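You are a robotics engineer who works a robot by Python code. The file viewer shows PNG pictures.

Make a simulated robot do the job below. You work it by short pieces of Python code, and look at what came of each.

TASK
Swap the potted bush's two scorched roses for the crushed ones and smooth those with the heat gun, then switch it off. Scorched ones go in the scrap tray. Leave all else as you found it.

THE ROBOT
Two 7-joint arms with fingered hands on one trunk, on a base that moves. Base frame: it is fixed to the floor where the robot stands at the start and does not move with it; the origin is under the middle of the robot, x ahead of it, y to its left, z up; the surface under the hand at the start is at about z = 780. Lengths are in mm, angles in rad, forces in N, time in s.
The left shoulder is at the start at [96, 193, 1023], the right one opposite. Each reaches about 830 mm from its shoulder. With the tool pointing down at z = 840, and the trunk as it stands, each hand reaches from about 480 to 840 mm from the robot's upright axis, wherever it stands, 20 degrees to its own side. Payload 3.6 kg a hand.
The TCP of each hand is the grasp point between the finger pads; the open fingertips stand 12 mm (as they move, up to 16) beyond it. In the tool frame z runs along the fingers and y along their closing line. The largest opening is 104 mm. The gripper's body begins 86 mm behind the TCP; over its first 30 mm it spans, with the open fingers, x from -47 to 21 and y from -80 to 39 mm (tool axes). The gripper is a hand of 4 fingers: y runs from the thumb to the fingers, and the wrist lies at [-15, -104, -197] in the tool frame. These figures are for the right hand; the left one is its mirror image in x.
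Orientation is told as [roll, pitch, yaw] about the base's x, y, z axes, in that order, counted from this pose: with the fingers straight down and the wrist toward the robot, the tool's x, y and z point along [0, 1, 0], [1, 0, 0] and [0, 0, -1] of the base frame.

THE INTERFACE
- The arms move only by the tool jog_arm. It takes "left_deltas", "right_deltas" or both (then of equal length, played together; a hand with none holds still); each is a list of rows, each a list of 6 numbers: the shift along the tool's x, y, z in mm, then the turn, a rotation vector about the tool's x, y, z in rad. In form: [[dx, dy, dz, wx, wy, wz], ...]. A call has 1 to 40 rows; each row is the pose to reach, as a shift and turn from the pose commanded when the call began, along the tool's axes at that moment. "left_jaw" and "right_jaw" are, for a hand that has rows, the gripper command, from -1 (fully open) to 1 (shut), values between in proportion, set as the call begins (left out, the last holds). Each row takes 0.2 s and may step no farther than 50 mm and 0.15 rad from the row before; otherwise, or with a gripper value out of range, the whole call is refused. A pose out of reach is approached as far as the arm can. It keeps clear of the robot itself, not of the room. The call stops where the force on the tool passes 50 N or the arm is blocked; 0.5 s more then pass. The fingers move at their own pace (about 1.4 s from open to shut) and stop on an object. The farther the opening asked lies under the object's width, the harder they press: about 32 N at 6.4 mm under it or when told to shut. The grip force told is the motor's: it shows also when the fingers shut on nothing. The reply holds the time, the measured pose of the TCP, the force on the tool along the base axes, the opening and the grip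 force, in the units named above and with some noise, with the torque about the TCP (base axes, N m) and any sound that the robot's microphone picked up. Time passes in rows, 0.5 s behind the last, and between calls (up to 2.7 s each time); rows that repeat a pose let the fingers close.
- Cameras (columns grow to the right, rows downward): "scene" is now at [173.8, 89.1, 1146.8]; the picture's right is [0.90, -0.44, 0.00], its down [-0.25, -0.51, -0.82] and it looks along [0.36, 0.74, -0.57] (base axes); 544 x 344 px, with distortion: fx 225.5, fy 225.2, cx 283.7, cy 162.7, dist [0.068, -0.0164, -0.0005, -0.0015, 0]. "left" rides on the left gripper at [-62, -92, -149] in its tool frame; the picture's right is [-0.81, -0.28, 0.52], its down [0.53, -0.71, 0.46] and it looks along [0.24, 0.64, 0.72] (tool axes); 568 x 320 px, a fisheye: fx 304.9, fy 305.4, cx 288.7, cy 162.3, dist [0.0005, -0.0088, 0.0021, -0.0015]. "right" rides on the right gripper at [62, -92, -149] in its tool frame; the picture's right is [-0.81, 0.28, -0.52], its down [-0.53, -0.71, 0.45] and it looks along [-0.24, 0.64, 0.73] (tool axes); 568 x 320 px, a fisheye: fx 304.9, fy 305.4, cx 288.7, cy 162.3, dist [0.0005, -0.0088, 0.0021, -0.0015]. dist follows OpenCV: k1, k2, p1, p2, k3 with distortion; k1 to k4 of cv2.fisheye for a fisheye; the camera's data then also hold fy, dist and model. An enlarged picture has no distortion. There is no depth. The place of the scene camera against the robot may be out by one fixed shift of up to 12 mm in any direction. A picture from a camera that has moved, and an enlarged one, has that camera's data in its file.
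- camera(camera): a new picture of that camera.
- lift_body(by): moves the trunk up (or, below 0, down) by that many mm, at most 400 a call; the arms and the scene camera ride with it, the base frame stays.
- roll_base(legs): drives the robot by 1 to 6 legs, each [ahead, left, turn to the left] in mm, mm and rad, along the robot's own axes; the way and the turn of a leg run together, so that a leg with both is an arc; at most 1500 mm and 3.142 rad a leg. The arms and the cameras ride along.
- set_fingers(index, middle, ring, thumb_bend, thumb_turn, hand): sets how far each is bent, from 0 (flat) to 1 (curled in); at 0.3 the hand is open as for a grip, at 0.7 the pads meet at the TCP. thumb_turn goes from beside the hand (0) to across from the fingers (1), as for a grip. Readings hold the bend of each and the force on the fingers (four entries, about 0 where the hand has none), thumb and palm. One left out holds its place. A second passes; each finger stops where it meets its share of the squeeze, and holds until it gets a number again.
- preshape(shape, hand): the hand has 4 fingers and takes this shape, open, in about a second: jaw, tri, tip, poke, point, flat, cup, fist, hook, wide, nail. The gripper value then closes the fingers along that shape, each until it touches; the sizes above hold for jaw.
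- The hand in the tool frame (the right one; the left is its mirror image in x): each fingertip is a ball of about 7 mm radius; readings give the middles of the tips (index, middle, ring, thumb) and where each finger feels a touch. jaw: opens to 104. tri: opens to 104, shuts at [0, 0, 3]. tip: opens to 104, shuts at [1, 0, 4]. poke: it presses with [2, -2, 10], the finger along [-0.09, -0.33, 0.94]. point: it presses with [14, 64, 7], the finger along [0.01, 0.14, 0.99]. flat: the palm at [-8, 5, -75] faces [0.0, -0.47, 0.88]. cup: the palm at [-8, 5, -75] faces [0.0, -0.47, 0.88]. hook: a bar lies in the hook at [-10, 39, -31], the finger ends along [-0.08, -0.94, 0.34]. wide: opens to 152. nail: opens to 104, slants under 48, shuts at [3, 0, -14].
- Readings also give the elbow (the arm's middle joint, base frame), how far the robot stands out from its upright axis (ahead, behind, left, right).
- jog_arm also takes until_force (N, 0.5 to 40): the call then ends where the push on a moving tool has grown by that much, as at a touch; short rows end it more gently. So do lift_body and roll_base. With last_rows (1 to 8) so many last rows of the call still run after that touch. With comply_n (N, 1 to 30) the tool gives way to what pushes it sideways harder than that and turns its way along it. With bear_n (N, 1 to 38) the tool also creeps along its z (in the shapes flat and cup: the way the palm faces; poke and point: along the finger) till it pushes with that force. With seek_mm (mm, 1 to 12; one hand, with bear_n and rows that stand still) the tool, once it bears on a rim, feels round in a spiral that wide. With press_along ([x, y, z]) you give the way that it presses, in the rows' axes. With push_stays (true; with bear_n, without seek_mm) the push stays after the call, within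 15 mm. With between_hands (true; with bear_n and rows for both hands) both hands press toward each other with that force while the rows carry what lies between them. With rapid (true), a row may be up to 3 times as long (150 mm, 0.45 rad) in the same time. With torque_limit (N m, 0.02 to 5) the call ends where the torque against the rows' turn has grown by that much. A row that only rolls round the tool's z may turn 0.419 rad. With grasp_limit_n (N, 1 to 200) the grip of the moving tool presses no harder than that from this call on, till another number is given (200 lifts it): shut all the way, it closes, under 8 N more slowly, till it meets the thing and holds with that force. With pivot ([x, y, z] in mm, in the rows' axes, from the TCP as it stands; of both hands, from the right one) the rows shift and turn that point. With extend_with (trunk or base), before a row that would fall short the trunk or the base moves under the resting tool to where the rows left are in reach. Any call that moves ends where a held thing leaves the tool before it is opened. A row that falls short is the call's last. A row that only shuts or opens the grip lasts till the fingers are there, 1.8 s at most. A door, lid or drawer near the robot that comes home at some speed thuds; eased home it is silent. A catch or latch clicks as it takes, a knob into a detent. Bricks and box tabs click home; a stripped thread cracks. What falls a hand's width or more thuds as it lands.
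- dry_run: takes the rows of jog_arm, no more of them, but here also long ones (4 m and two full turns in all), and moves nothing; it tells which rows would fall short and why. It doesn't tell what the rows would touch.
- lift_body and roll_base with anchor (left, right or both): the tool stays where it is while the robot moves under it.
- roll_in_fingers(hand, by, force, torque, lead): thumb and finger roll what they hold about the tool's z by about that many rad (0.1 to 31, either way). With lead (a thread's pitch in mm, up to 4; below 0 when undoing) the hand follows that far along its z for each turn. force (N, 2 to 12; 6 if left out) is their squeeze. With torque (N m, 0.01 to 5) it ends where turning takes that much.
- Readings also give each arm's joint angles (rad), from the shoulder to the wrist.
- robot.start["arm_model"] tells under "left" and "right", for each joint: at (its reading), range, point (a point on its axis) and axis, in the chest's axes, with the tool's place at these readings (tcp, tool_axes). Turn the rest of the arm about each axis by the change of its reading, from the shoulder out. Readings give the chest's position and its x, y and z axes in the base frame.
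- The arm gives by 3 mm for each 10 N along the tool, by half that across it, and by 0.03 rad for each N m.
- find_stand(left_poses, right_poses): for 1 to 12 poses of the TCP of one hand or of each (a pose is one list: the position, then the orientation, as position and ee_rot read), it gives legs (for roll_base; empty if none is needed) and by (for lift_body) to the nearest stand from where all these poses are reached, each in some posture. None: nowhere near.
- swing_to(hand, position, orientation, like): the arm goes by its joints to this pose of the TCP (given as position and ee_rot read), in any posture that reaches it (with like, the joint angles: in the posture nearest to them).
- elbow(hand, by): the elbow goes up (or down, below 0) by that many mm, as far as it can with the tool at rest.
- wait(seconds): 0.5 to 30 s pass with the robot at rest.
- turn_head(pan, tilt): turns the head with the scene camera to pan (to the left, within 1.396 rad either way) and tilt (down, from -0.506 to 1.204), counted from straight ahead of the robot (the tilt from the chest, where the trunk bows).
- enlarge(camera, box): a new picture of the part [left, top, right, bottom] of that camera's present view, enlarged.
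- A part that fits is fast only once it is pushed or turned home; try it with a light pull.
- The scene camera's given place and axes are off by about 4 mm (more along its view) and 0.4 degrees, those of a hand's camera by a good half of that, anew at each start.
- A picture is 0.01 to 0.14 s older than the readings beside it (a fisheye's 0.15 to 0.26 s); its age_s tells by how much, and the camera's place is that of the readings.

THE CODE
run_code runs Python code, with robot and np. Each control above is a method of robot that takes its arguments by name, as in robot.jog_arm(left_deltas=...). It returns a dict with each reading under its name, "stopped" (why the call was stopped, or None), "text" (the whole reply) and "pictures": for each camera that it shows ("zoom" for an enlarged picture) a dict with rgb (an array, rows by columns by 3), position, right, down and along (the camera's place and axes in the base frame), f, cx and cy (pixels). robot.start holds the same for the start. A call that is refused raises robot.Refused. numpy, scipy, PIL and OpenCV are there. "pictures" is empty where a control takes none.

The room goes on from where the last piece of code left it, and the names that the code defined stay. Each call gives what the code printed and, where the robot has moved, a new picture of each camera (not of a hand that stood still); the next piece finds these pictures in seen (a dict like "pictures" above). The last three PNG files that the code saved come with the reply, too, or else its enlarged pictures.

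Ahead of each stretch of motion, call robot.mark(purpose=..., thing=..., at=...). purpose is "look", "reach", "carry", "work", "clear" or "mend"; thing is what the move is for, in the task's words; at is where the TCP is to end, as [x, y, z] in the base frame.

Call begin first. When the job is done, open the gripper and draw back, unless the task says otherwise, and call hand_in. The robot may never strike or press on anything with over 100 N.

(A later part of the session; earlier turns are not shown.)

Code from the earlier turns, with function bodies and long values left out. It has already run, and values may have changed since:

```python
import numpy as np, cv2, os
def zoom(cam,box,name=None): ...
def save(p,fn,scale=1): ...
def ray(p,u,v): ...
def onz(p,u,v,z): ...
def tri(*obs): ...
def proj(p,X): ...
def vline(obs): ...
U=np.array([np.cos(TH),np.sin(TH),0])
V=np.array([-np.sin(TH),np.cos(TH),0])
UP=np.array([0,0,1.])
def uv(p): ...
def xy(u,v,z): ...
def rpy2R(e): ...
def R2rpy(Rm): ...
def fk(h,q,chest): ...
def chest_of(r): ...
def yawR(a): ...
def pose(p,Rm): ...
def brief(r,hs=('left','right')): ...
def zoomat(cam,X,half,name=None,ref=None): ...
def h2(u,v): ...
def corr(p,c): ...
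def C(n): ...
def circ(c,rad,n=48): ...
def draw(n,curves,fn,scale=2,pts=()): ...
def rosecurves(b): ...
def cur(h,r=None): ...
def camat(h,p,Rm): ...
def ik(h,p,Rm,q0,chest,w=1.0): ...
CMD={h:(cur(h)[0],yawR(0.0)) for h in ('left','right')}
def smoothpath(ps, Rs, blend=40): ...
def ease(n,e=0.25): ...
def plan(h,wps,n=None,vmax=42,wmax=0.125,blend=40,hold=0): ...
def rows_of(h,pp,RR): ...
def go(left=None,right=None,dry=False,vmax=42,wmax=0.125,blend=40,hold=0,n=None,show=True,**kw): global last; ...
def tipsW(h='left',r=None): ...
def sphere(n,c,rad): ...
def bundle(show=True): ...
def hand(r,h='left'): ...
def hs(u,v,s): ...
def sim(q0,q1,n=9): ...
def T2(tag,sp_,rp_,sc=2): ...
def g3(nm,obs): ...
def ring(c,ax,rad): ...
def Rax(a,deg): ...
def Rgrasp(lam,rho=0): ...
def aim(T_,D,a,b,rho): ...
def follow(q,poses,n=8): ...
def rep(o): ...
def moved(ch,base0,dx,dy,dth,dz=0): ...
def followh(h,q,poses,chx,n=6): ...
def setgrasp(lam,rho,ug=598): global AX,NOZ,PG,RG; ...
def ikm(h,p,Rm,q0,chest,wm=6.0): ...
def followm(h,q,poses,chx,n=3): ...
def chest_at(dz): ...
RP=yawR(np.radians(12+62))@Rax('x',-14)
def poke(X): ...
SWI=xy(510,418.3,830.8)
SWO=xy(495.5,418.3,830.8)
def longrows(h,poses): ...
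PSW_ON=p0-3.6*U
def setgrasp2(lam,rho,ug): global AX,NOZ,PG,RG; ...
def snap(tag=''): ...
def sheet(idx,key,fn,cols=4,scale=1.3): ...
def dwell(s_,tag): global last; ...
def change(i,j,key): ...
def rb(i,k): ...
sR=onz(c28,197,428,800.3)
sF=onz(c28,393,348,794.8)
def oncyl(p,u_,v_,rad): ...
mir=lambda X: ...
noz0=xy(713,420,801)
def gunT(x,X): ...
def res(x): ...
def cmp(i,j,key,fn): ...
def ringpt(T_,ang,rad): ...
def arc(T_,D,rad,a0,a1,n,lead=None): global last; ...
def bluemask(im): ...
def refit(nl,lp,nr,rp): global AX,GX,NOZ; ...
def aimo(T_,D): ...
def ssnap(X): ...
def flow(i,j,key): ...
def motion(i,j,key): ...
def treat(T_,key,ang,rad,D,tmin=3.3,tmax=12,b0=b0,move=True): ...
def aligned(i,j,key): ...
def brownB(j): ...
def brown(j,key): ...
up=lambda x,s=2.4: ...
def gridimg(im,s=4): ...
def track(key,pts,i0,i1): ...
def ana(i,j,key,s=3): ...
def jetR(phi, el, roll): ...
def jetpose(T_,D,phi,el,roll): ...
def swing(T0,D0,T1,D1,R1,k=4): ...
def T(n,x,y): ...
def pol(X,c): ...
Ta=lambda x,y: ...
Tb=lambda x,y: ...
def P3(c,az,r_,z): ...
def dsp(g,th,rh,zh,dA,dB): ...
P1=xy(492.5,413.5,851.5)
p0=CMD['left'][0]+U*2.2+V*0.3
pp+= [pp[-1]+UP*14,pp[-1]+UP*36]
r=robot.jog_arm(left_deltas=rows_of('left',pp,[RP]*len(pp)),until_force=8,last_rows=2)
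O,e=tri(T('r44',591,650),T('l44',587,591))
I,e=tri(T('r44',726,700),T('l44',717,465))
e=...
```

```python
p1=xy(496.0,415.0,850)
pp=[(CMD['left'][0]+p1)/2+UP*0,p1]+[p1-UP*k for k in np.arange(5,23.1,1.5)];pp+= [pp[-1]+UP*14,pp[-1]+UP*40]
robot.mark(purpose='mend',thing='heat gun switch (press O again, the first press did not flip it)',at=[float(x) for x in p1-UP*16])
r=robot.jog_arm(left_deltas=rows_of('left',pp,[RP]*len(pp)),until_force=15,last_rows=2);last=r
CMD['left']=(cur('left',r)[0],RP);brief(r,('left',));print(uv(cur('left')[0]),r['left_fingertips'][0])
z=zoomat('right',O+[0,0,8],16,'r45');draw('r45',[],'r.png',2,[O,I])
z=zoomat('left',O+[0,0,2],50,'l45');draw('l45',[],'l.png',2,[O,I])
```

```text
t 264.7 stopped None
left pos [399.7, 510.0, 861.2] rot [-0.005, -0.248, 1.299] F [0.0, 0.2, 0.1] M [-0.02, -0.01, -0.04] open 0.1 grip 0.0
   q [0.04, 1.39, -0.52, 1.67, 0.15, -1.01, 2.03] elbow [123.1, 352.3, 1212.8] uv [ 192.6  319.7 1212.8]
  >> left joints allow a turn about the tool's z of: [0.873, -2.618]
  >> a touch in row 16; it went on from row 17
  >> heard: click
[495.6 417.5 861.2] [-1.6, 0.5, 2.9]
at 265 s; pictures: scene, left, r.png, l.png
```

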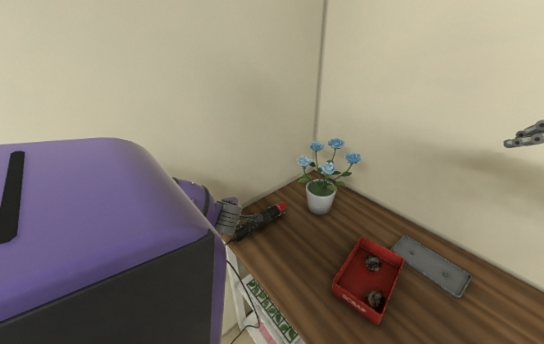

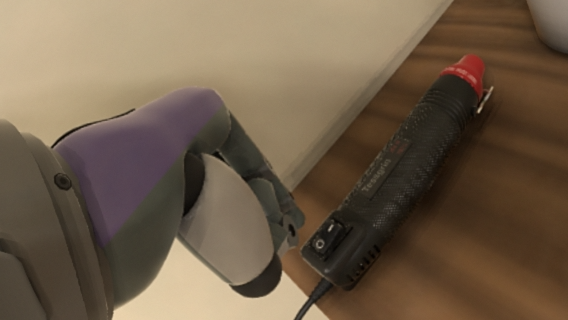

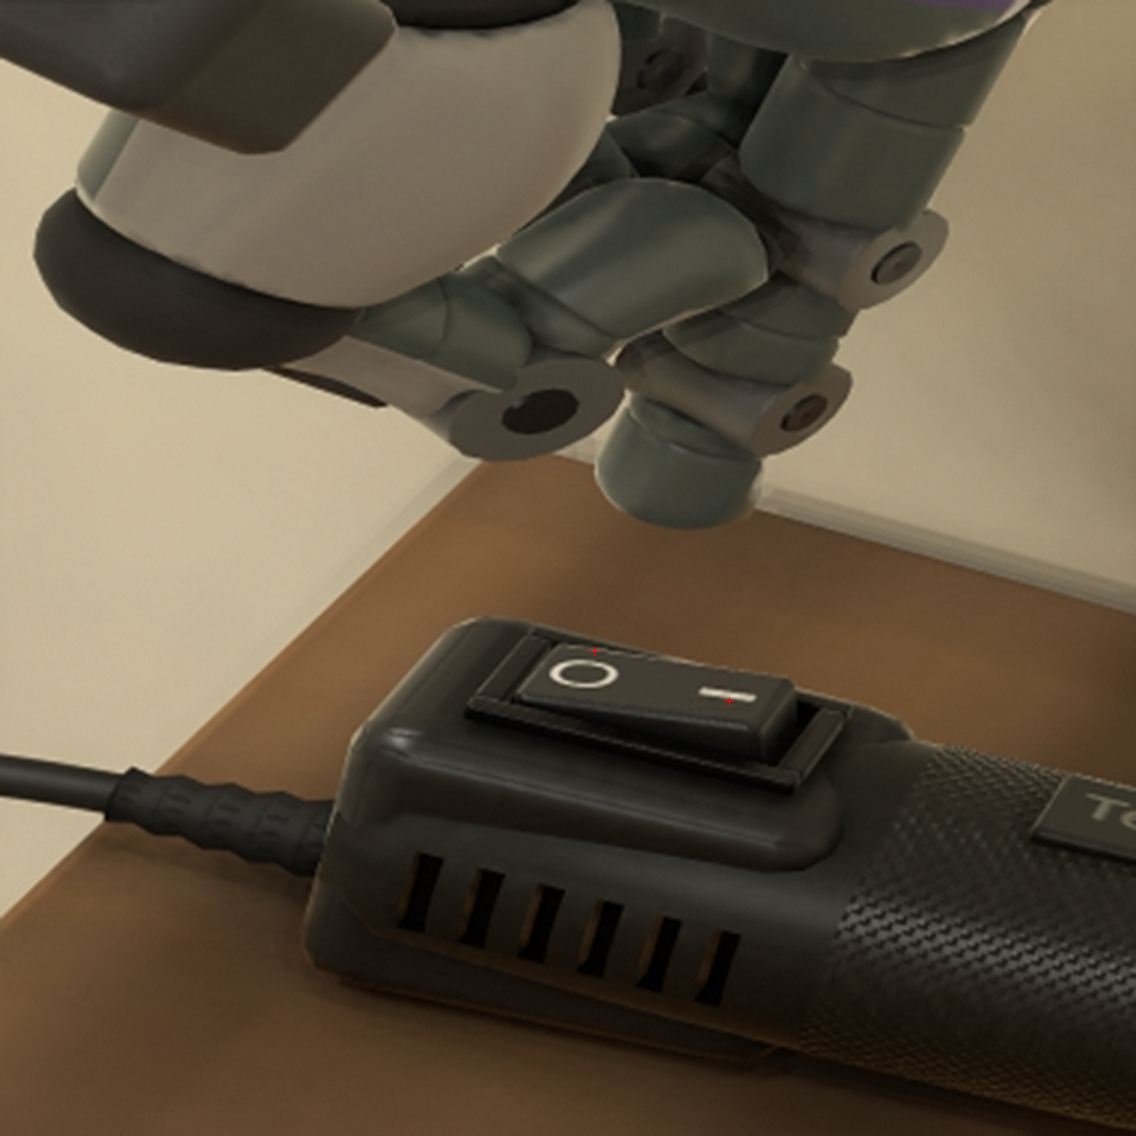

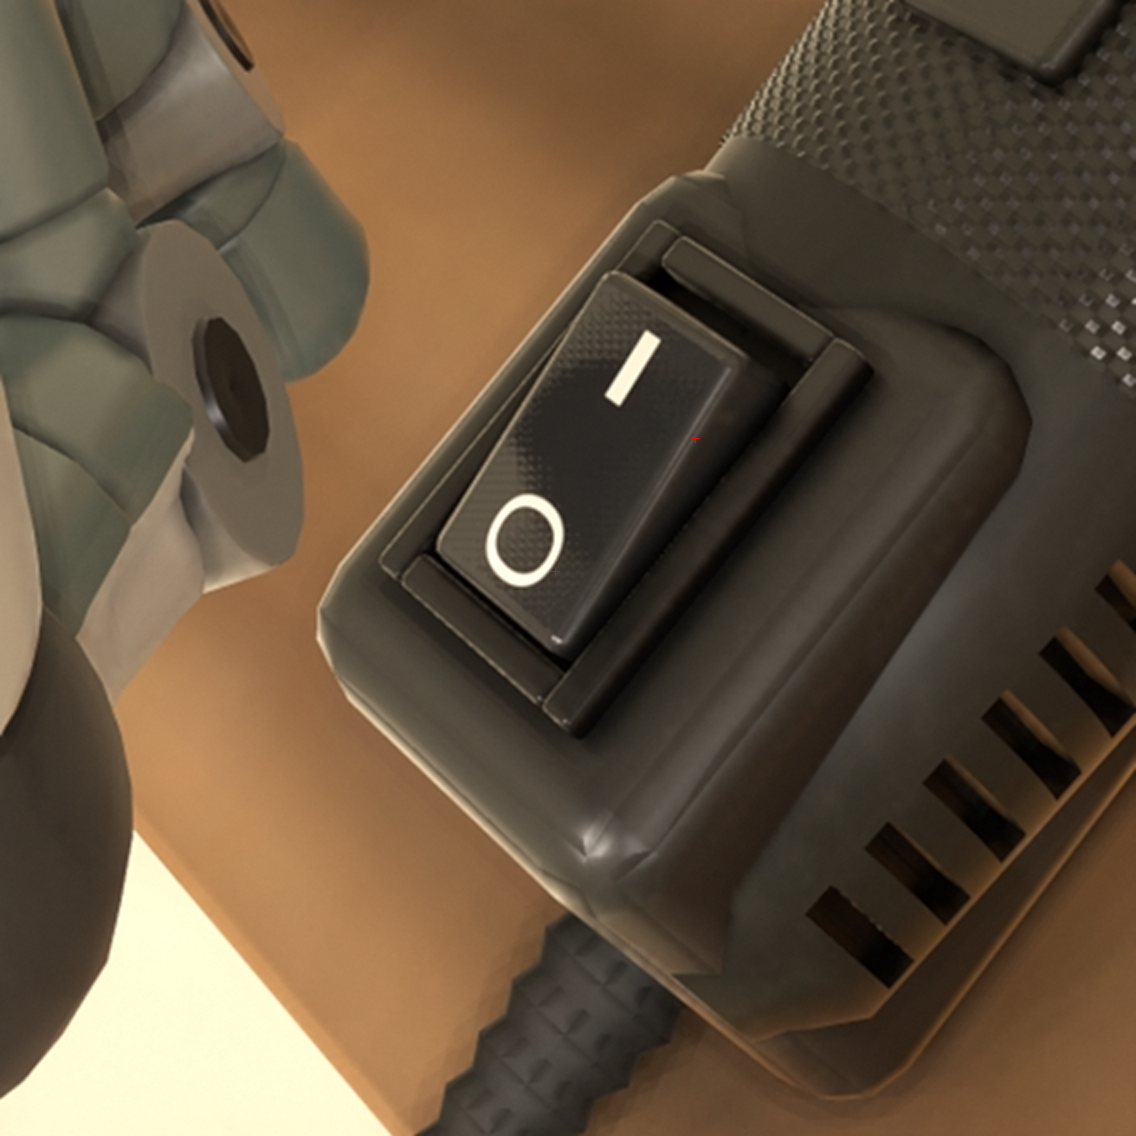

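```python
p0=CMD['left'][0];PE=xy(490,330,1000)
wv=[(p0+UP*50,RP),(PE,RP)]
d=go(left=wv,dry=True,vmax=40);assert 'every row is in reach' in d['text']
robot.mark(purpose='clear',thing='heat gun (draw back, hand open)',at=[float(x) for x in PE])
r=go(left=wv,vmax=40,left_jaw=-1)
r=robot.preshape(shape='jaw',hand='left');last=r;brief(r,('left',));print(r['left_bend'])
z=robot.enlarge(camera='right',box=[125,98,215,165])['pictures']['zoom'];save(up(np.asarray(z['rgb']).astype(np.uint8),1.8),'all.png')
z=zoom('scene',[200,120,490,335],'sk');save(up(np.asarray(z['rgb']).astype(np.uint8),2.2),'s.png')
z=zoomat('right',xy(598,420,801),62,'r46');draw('r46',[[noz0,noz0-U*232]],'r.png',1.6,[noz0,sR,sF,SWI,SWO])
```

```text
6 rows; every row is in reach
left fingertips at the last pose, as now bent (base frame): [[415.0, 423.0, 997.0], [400.0, 410.0, 1045.0], [383.0, 410.0, 1052.0], [415.0, 408.0, 1039.0]]
t 266.4 stopped None
left pos [410.7, 421.9, 999.2] rot [-0.008, -0.247, 1.298] F [0.2, 0.1, -1.5] M [-0.02, 0.0, 0.03] open 0.1 grip 0.0
   q [0.07, 1.84, -0.5, 2.22, 0.45, -1.29, 2.24] elbow [150.1, 358.4, 1353.5] uv [ 220.2  320.1 1353.5]
  >> left joints allow a turn about the tool's z of: [6.283, -1.396]
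t 267.3 stopped None
left pos [410.9, 422.2, 999.0] rot [-0.007, -0.247, 1.298] F [-0.1, 0.3, -0.7] M [0.0, 0.02, 0.02] open 96.4 grip 0.0
   q [0.07, 1.84, -0.5, 2.22, 0.45, -1.28, 2.24] elbow [150.1, 358.4, 1353.5] uv [ 220.2  320.1 1353.5]
[0.32, 0.33, 0.37, 0.33, 0.97]
at 268 s; pictures: scene, left, all.png, s.png, r.png
```

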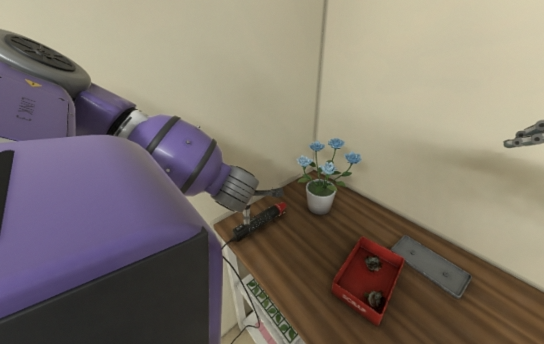

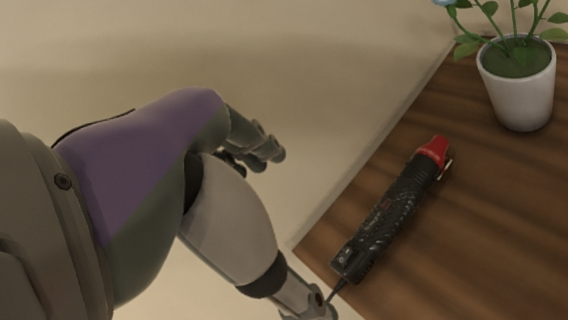

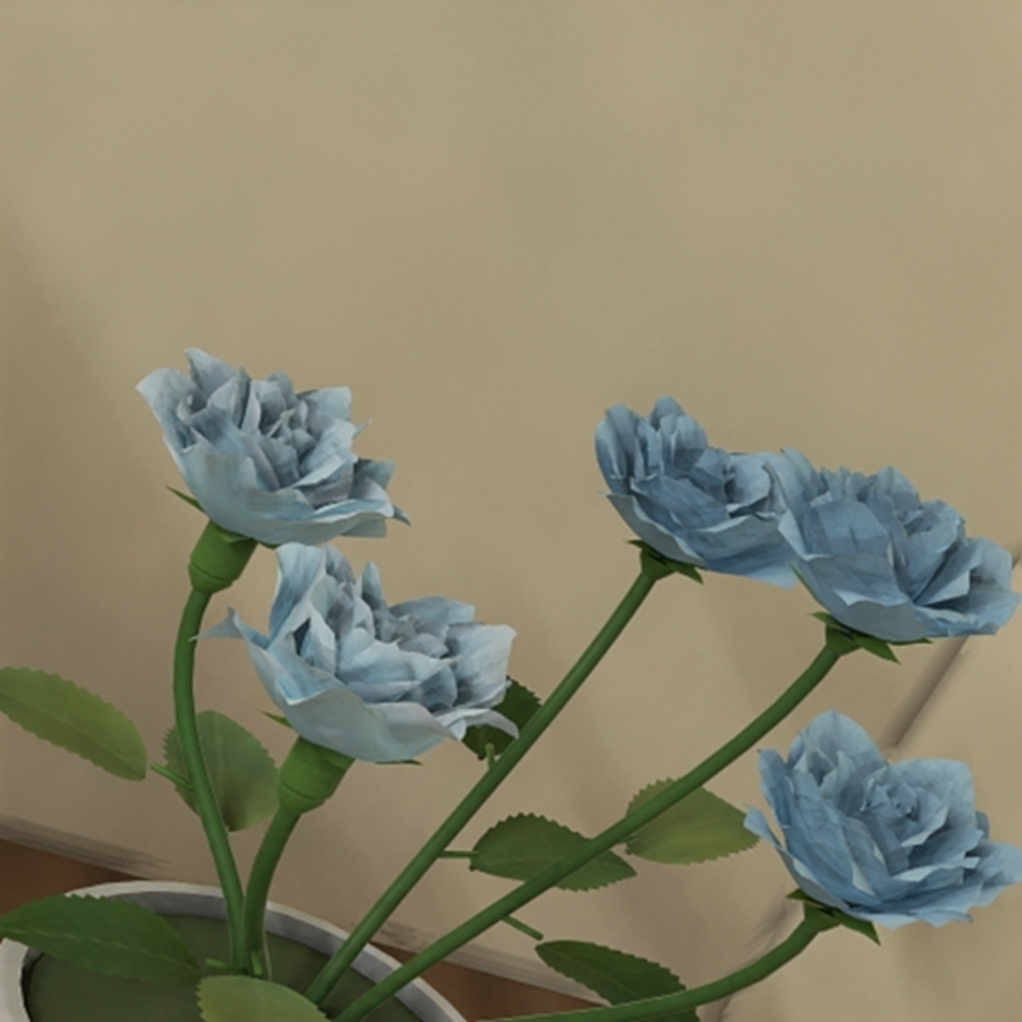

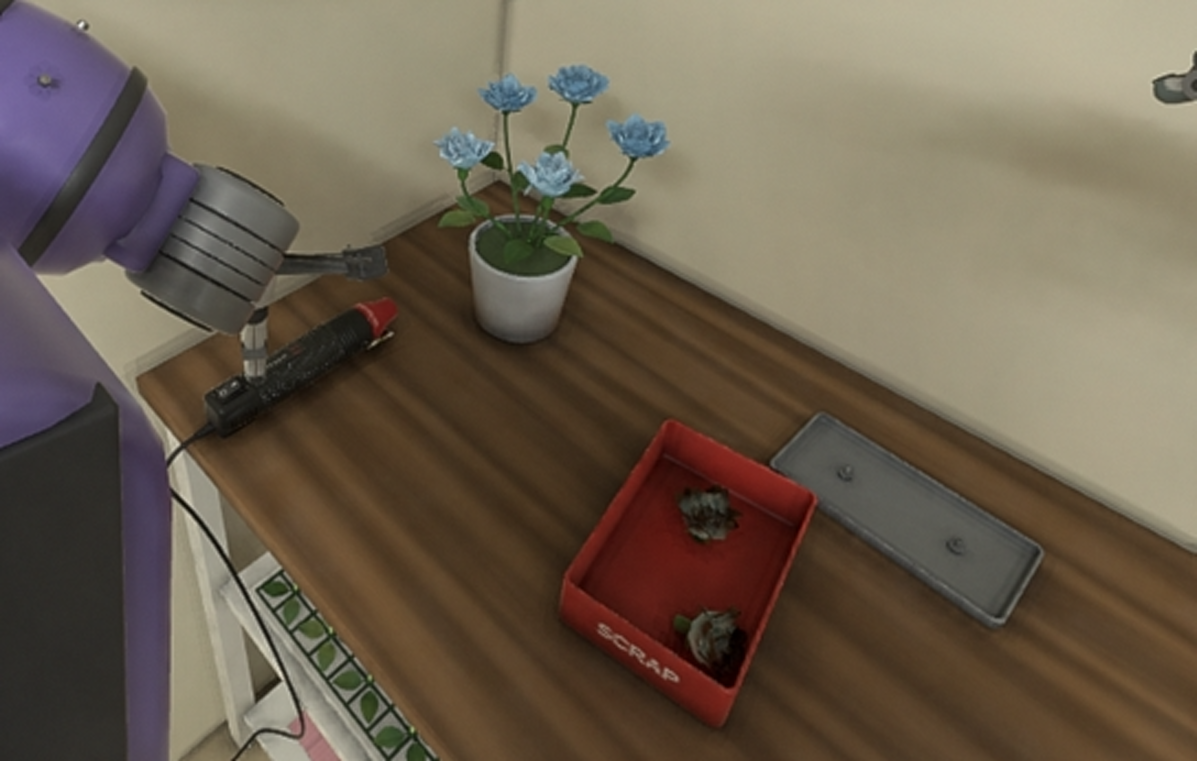

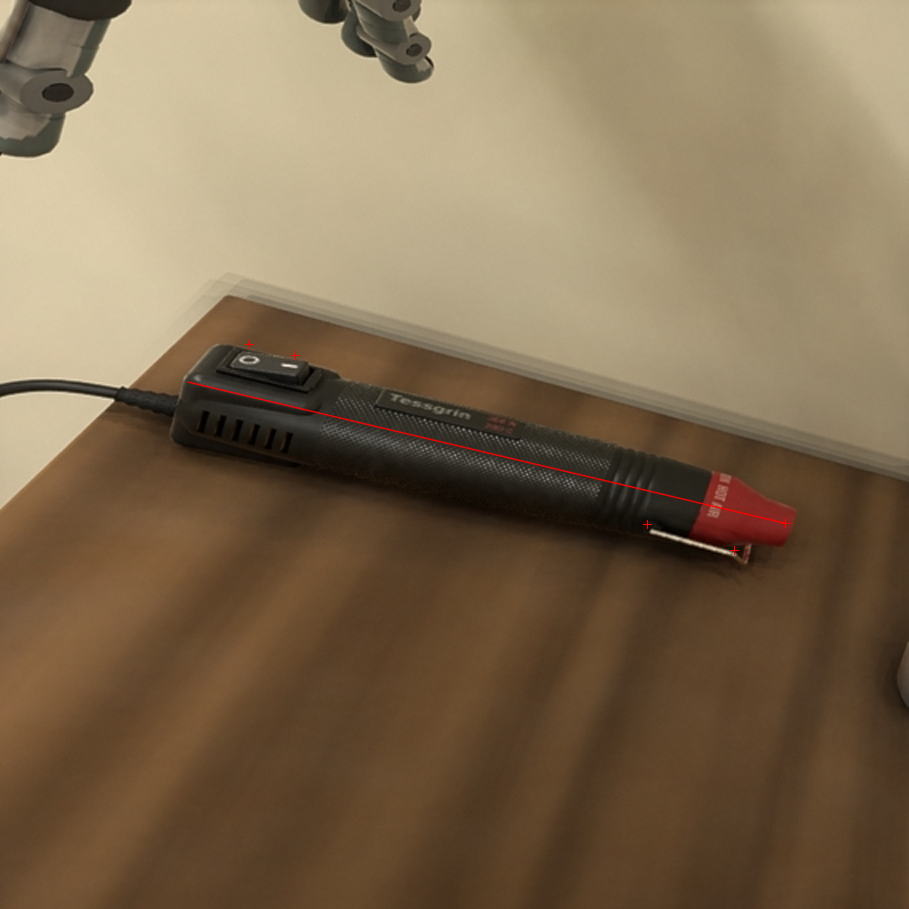

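Request:
hand_in()

```text
Handed in.
```

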